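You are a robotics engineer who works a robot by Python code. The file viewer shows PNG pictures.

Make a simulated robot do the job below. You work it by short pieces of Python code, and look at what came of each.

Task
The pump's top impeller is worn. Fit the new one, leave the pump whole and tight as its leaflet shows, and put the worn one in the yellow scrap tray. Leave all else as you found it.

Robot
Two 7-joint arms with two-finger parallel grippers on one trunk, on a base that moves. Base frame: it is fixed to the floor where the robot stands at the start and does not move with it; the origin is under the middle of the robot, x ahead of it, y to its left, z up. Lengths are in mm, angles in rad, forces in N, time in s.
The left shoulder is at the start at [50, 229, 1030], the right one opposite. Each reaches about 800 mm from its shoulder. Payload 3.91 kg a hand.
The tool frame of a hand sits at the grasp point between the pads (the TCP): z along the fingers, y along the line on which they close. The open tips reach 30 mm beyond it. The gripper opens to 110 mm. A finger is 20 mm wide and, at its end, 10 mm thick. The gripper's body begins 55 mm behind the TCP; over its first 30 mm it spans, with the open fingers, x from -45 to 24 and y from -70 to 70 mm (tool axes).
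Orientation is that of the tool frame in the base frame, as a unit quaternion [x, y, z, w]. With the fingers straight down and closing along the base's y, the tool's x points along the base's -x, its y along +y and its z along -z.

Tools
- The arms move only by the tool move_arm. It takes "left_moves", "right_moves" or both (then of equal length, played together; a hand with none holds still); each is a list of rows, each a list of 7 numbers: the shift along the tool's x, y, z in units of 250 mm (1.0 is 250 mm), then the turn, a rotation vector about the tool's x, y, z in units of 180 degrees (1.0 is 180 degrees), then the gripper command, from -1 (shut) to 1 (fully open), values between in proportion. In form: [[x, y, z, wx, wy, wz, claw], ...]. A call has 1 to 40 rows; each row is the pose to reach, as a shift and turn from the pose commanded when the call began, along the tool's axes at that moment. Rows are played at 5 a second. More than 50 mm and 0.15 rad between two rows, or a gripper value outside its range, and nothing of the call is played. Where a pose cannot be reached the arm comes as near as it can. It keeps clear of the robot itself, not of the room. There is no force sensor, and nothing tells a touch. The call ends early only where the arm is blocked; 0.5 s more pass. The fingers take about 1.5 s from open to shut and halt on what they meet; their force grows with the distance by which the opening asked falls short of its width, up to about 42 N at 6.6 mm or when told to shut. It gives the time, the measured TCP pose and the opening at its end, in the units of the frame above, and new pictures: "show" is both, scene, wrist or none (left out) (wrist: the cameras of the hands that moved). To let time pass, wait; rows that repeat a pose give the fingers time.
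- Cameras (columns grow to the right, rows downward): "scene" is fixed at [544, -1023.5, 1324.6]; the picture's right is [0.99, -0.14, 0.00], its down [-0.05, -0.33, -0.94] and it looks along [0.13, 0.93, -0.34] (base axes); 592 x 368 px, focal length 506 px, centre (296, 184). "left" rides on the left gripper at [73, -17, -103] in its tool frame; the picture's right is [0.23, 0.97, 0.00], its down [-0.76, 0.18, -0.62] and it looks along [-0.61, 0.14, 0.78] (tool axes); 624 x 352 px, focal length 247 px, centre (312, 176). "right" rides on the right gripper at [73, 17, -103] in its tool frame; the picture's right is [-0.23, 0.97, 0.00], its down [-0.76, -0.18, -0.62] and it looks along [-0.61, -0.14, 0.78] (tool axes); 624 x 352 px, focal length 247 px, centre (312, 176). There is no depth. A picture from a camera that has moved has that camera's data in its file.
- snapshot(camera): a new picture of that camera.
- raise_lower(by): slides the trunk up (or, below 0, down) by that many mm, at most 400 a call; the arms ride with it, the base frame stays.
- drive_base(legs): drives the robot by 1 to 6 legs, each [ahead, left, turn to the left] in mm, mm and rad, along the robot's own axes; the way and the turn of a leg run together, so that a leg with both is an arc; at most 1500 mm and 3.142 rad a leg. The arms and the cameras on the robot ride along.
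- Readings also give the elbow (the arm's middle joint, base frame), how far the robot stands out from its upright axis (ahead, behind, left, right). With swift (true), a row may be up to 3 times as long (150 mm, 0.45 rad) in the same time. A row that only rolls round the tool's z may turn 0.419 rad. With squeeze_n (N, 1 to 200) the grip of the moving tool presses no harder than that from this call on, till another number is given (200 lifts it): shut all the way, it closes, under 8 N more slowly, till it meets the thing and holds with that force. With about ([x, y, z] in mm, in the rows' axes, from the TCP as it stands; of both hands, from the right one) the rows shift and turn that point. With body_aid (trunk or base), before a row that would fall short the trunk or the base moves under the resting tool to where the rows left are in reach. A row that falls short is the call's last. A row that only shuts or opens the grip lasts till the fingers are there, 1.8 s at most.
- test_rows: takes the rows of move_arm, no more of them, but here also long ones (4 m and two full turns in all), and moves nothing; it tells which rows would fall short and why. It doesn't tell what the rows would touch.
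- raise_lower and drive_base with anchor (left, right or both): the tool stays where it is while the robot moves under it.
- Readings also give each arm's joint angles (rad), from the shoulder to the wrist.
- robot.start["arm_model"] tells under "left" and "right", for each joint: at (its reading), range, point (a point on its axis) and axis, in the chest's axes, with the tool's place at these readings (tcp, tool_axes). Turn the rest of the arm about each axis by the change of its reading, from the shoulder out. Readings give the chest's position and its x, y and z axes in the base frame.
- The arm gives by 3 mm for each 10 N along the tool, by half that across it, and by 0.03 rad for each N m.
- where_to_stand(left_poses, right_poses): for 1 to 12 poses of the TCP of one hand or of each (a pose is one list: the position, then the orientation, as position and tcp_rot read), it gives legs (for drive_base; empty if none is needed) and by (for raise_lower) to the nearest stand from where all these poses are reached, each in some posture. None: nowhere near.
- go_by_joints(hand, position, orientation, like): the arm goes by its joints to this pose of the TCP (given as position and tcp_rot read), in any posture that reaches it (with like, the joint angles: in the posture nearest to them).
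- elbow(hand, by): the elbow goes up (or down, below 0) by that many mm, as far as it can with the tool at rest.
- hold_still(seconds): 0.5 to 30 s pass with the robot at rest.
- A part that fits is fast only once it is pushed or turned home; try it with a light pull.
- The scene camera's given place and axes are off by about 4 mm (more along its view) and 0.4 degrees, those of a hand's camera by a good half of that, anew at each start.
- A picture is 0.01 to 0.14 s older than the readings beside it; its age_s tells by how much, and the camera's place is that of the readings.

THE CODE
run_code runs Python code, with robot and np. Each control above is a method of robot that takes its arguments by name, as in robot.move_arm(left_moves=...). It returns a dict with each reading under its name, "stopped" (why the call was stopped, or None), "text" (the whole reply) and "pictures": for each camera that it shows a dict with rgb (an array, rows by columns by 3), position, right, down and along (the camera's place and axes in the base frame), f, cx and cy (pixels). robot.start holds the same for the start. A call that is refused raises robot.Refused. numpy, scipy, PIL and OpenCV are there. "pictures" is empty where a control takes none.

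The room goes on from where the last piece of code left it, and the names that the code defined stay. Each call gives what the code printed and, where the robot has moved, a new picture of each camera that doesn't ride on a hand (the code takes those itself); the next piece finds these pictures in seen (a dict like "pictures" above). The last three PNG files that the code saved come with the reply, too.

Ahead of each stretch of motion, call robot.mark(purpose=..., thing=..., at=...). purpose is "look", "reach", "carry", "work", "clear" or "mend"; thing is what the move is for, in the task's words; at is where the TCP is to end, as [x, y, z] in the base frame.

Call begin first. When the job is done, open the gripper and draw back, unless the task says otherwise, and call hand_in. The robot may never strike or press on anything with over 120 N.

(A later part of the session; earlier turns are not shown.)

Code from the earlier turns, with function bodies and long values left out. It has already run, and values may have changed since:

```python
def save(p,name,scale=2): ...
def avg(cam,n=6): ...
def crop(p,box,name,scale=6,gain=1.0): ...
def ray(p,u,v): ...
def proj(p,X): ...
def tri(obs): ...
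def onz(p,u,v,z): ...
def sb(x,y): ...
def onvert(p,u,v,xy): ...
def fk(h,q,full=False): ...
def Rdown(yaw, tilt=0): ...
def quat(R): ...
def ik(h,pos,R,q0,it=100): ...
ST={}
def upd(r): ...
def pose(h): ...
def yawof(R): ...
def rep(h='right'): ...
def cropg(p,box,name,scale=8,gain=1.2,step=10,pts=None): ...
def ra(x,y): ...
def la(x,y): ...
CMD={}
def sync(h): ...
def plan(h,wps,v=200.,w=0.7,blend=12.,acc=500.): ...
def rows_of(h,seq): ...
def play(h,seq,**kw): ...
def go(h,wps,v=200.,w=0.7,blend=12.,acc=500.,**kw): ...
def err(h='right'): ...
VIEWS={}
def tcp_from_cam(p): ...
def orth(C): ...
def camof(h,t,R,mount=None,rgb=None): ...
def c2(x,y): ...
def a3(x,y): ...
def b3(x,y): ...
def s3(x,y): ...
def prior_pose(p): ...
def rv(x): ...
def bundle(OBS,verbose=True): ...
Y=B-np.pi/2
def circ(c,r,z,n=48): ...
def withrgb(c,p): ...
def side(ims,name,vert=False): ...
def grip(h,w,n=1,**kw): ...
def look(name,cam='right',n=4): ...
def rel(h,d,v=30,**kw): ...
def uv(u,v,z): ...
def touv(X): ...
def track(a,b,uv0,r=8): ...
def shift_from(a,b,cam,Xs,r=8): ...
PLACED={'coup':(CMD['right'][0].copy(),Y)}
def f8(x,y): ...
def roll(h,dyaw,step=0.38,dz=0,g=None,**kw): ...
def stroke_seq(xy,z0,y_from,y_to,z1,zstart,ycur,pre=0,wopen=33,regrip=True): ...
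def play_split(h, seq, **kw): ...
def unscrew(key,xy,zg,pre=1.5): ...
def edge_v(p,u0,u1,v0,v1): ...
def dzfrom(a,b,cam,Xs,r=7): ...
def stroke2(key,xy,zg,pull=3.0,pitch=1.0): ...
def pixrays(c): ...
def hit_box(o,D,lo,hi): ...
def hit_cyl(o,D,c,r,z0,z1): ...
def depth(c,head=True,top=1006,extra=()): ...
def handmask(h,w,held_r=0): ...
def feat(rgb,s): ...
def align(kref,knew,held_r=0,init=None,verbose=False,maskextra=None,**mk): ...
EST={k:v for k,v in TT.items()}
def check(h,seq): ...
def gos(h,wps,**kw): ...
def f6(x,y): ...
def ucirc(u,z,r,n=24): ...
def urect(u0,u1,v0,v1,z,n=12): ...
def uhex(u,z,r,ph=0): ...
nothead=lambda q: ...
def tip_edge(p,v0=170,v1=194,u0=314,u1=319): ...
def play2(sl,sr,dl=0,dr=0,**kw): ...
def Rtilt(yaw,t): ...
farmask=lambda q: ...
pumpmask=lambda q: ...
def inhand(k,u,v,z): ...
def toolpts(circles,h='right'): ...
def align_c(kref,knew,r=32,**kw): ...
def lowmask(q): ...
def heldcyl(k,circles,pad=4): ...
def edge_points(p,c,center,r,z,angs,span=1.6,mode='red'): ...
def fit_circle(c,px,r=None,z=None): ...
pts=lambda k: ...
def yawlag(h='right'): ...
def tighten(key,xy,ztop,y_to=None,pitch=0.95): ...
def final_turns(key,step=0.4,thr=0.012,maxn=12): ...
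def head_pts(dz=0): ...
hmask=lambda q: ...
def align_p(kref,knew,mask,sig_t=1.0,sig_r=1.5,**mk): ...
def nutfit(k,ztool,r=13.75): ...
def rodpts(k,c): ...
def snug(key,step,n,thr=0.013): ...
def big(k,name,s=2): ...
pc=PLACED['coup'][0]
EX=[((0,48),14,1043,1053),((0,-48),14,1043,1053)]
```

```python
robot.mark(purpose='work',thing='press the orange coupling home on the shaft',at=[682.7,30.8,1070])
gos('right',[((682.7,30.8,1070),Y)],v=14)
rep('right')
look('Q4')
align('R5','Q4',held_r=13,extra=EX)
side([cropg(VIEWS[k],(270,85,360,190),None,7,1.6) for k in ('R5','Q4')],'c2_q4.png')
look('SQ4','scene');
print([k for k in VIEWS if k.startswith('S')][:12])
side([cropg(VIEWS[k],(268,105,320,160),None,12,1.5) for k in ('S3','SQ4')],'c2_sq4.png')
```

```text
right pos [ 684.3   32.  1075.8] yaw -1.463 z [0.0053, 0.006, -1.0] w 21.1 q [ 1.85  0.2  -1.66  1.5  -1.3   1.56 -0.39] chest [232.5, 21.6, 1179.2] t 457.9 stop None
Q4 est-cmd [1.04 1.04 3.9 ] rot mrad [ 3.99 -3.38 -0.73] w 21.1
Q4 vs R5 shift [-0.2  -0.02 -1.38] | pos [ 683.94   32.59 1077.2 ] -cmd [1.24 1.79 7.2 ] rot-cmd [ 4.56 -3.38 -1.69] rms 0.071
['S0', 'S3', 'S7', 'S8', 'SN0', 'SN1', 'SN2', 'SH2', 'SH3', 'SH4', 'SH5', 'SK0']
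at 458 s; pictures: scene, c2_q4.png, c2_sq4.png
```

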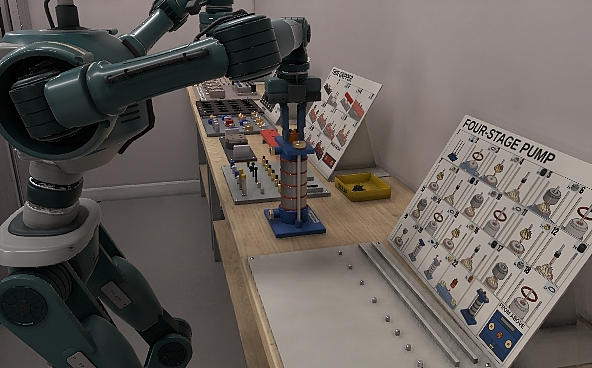

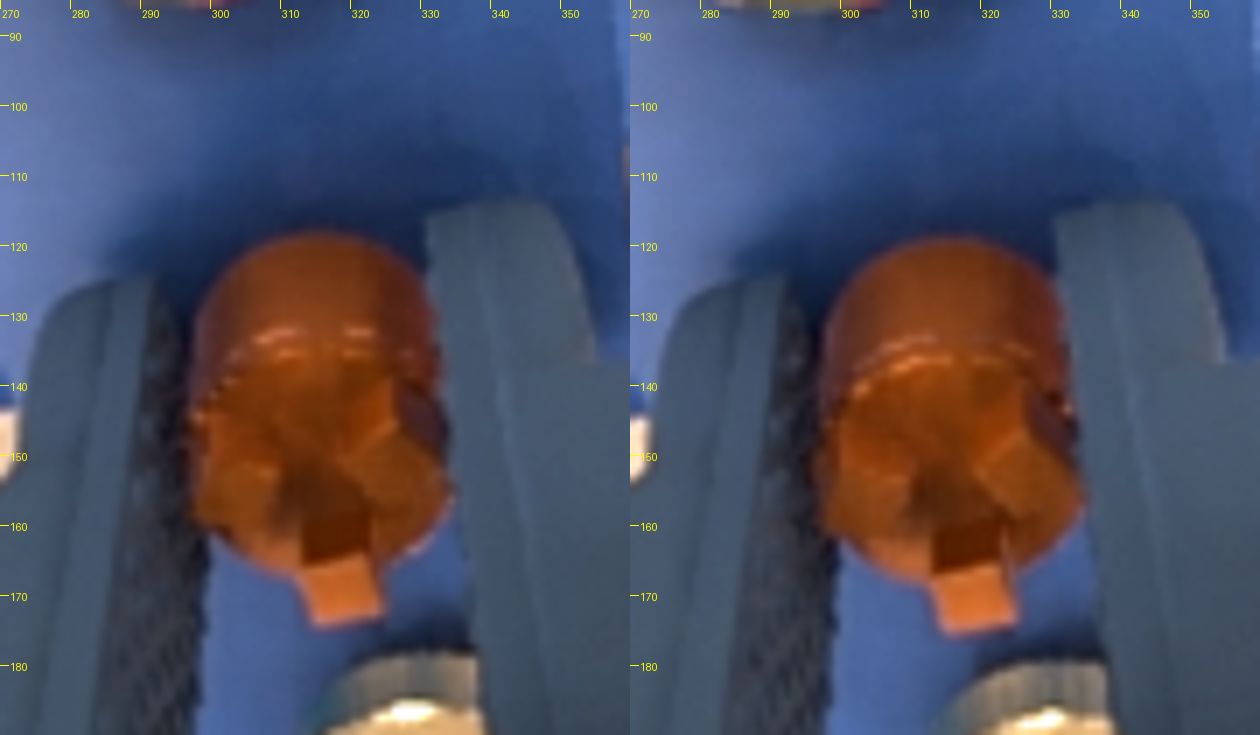

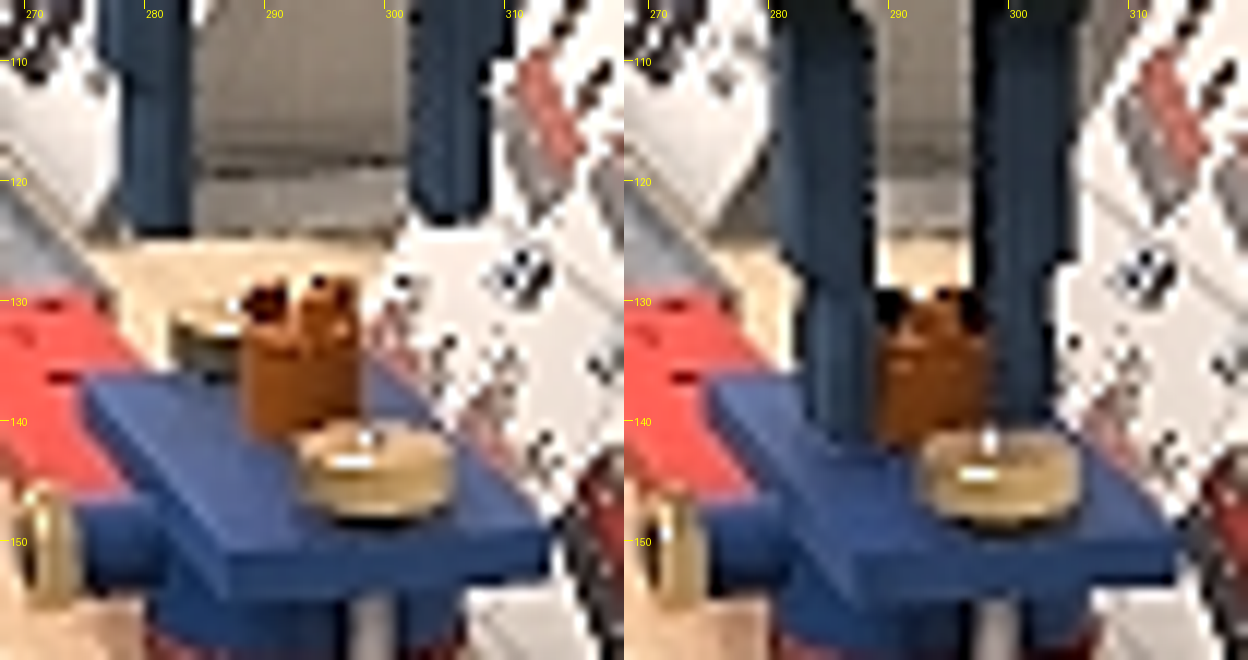

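```python
robot.mark(purpose='work',thing='press the orange coupling home and try it with a light pull',at=[682.7,30.8,1077])
gos('right',[((682.7,30.8,1067.5),Y)],v=10)
look('Q5'); align('Q4','Q5',held_r=13,extra=EX)
d=EST['Q5'][0][2]-EST['Q4'][0][2]
print('moved',d)
if d>-0.7:
    gos('right',[((682.7,30.8,1076.8),Y)],v=15)
    look('Q6'); align('Q4','Q6',held_r=13,extra=EX)
    side([cropg(VIEWS[k],(280,105,350,190),None,6,1.6) for k in ('Q4','Q5','Q6')],'c2_q6.png')
rep('right')
```

```text
Q5 est-cmd [1.05 1.   5.28] rot mrad [ 4.66 -3.05 -0.82] w 21.2
Q5 vs Q4 shift [ 0.01 -0.03 -0.4 ] | pos [ 683.95   32.56 1076.79] -cmd [1.25 1.76 9.29] rot-cmd [ 5.16 -3.53 -1.8 ] rms 0.033
moved -0.40356811389551694
Q6 est-cmd [ 0.79  0.86 -0.66] rot mrad [ 0.7  -0.24 -0.02] w 21.1
Q6 vs Q4 shift [ 0.09  0.04 -0.57] | pos [ 684.03   32.63 1076.63] -cmd [ 1.33  1.83 -0.17] rot-cmd [ 2.06  0.57 -2.28] rms 0.041
right pos [ 684.4   32.  1075.3] yaw -1.463 z [0.0, 0.0, -1.0] w 21.1 q [ 1.85  0.2  -1.65  1.5  -1.3   1.56 -0.39] chest [233.6, 20.8, 1178.6] t 459.6 stop None
at 460 s; pictures: scene, c2_q6.png
```

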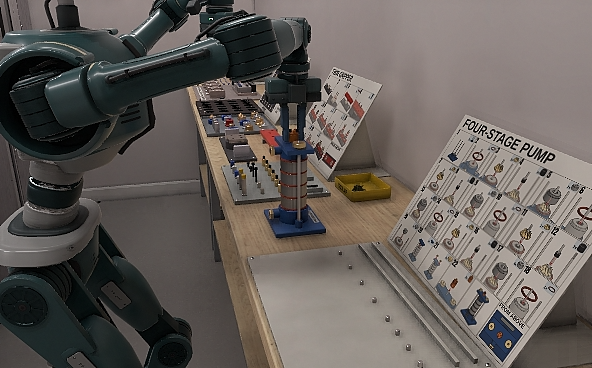

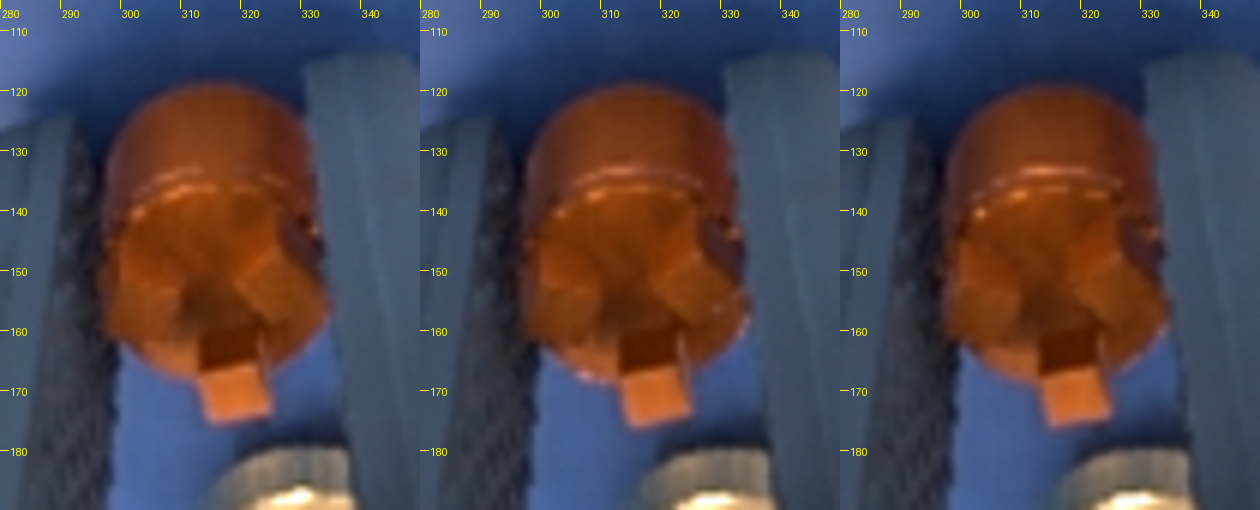

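```python
robot.mark(purpose='clear',thing='orange coupling',at=[682.7,30.8,1140])
p0=np.array([682.7,30.8,1075.0]);R0=Rdown(Y)
play('right',[(p0,R0,38),(p0,R0,38)],squeeze_n=200)
print(ST['right_grip_width'])
if ST['right_grip_width']>30:
    gos('right',[((682.7,30.8,1112),Y,40),((682.7,30.8,1140),Y,60)],v=120)
rep('right')
look('Q7'); look('SQ7','scene')
big('Q7','c2_Q7.png')
side([cropg(VIEWS[k],(255,115,335,245),None,7,1.5) for k in ('S3','SQ7')],'c2_sq7.png')
```

```text
38.0
right pos [ 682.3   32.1 1140.6] yaw -1.463 z [0.0, 0.0, -1.0] w 59.6 q [ 1.95  0.18 -1.59  1.42 -1.21  1.67 -0.43] chest [234.2, 19.7, 1181.3] t 462.0 stop None
Q7 est-cmd [-0.09  0.72  0.49] rot mrad [ 0.24  0.09 -0.63] w 59.6
at 462 s; pictures: scene, c2_Q7.png, c2_sq7.png
```

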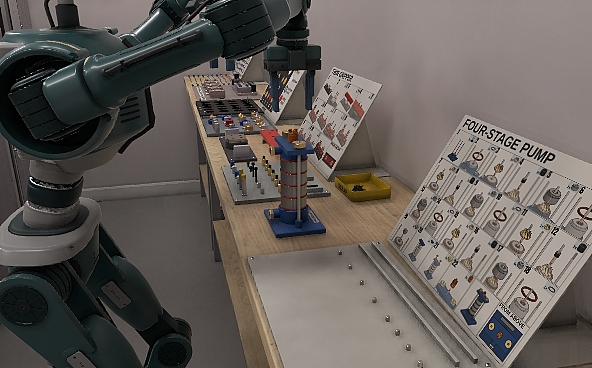

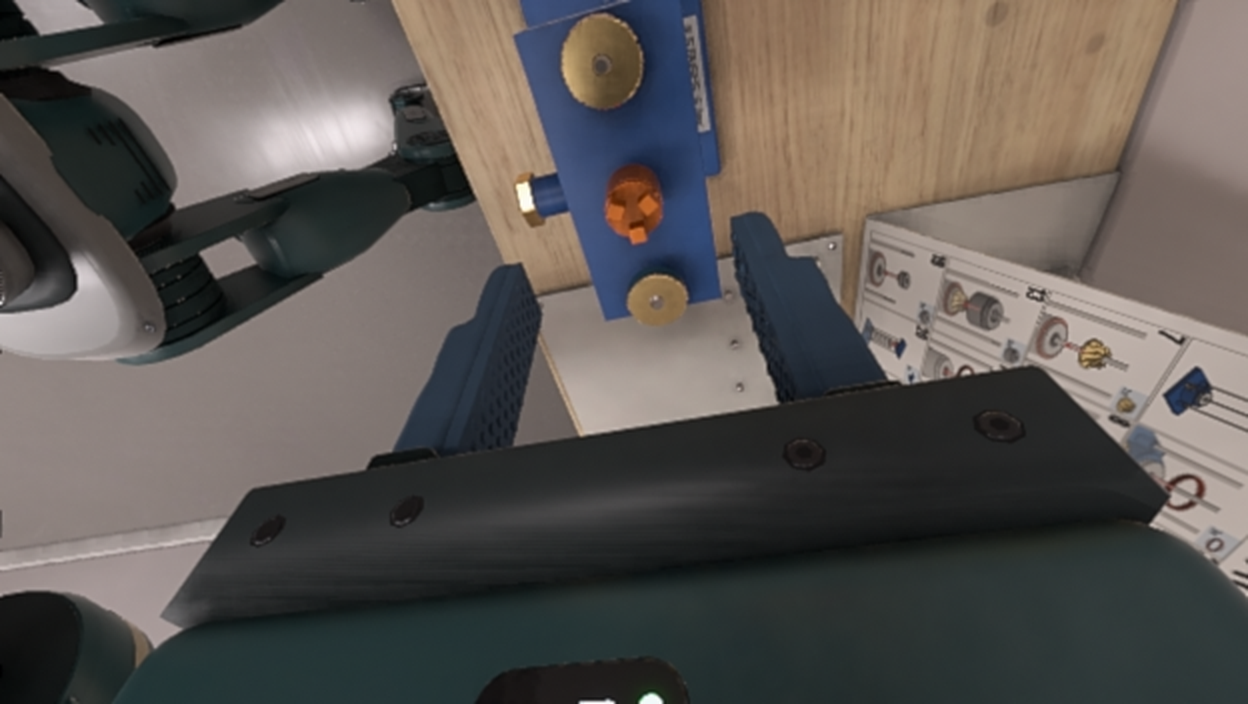

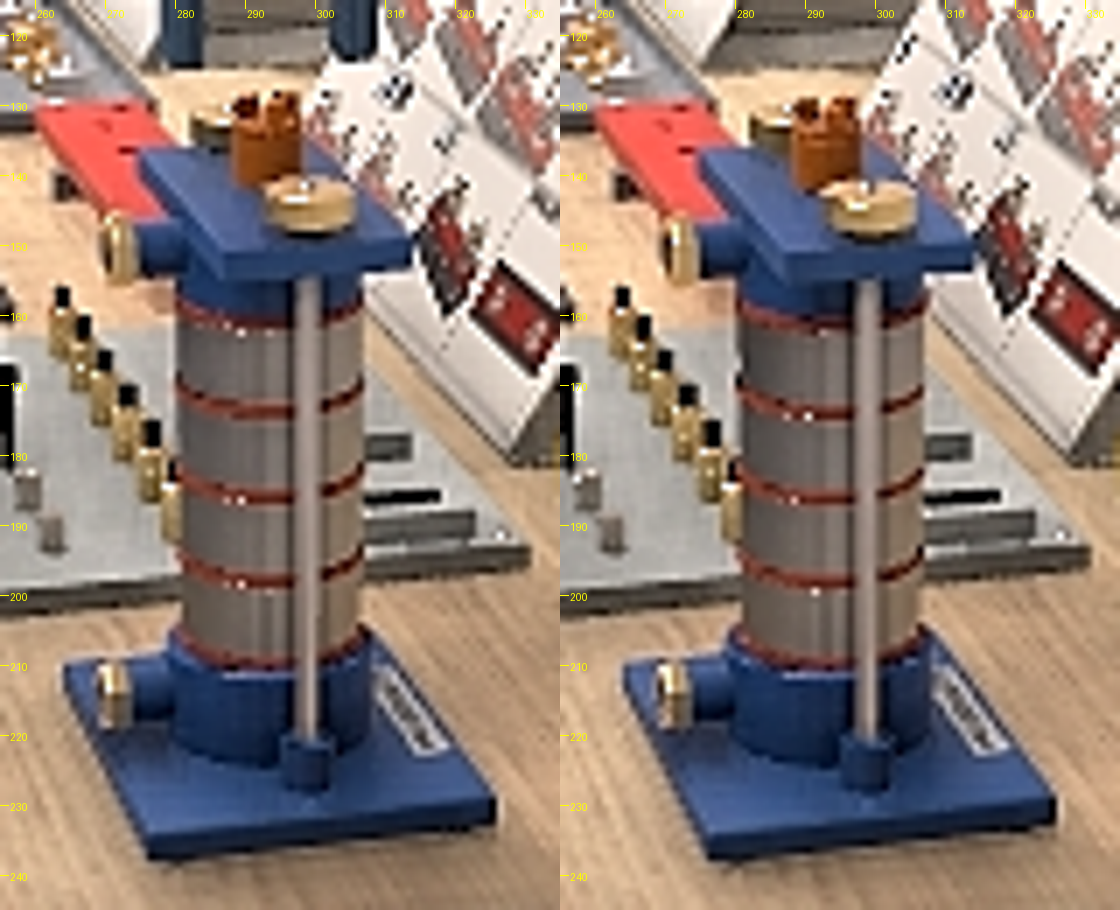

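```python
sr=plan('right',[((660,-5,1170),-1.3,80),((540,-200,1200),-0.7,110)],v=220,blend=20)
pl,Rl=CMD['left']
sl=[(pl,Rl,60+50*min(1,(i+1)/6)) for i in range(len(sr))]
print(len(sr),check('right',sr))
if check('right',sr):
    robot.mark(purpose='clear',thing='the pump',at=[540,-200,1200])
    play2(sl,sr)
rep('right');rep('left')
look('SEND','scene')
side([cropg(VIEWS[k],(180,70,500,368),None,2,1.3,step=50) for k in ('S0','SEND')],'c2_end.png')
side([cropg(VIEWS[k],(325,165,400,210),None,8,1.4) for k in ('S0','SEND')],'c2_tray.png')
```

```text
9 True
right pos [ 538.4 -199.6 1200.2] yaw -0.704 z [-0.0017, 0.007, -1.0] w 108.7 q [ 2.08  1.   -1.36  2.13 -0.96  1.93 -1.17] chest [233.7, 21.5, 1181.6] t 464.3 stop None
left pos [ 540.4  259.9 1200.7] yaw 0.595 z [-0.0019, -0.0006, -1.0] w 109.8 q [ 2.36  1.07 -1.69  2.12 -0.93  1.84 -1.42] chest [233.7, 21.5, 1181.6] t 464.3 stop None
at 464 s; pictures: scene, c2_end.png, c2_tray.png
```

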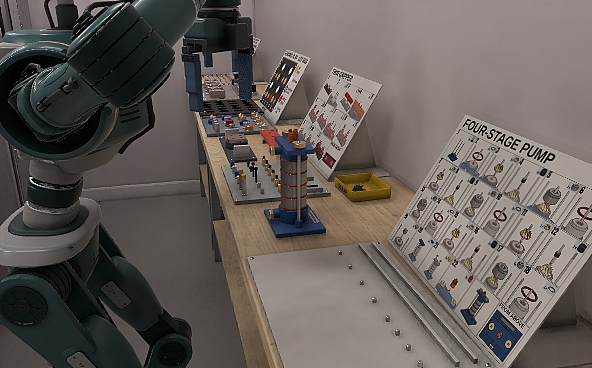

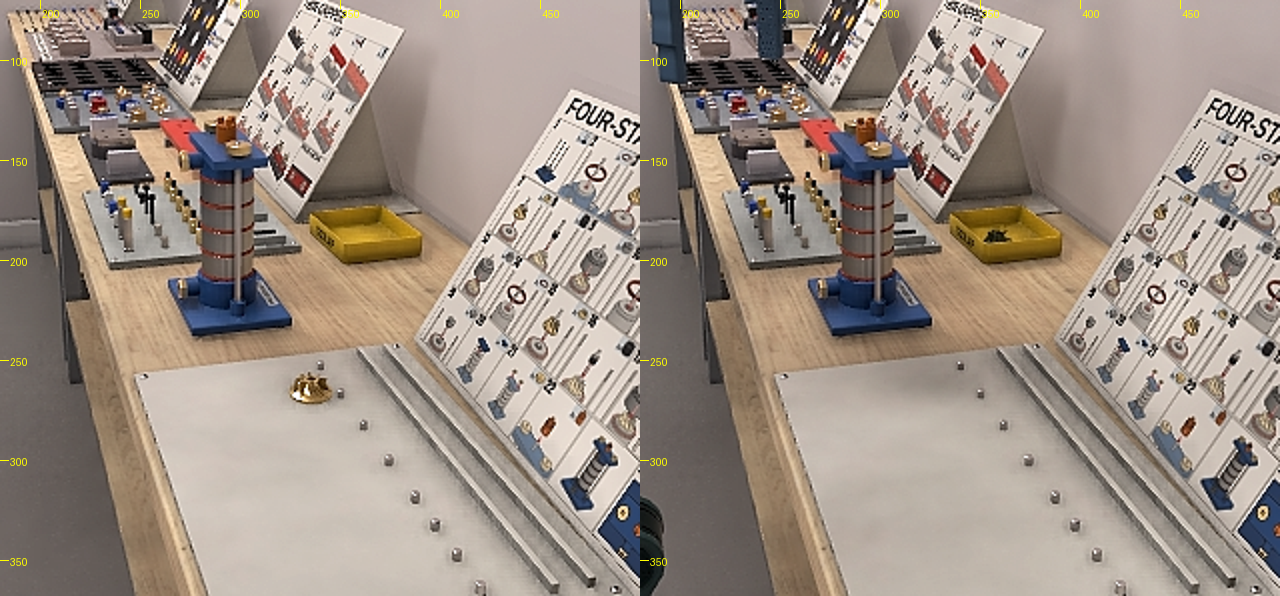

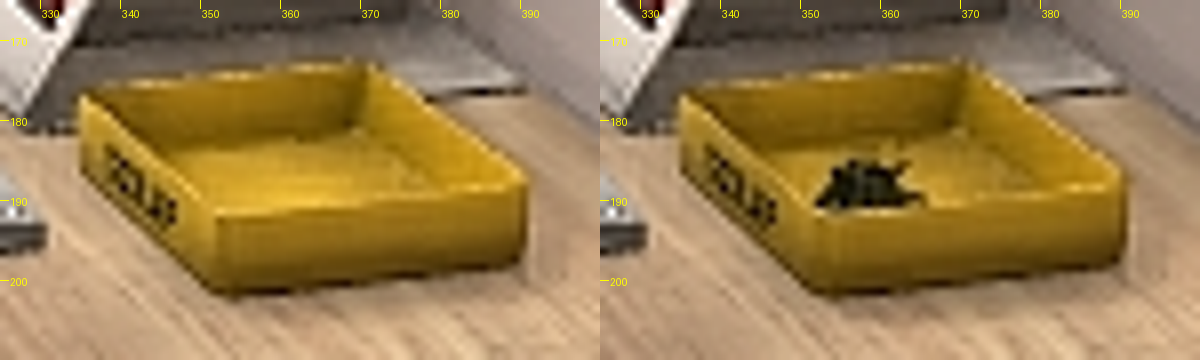

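Request:
hand_in()

```text
Handed in.
```

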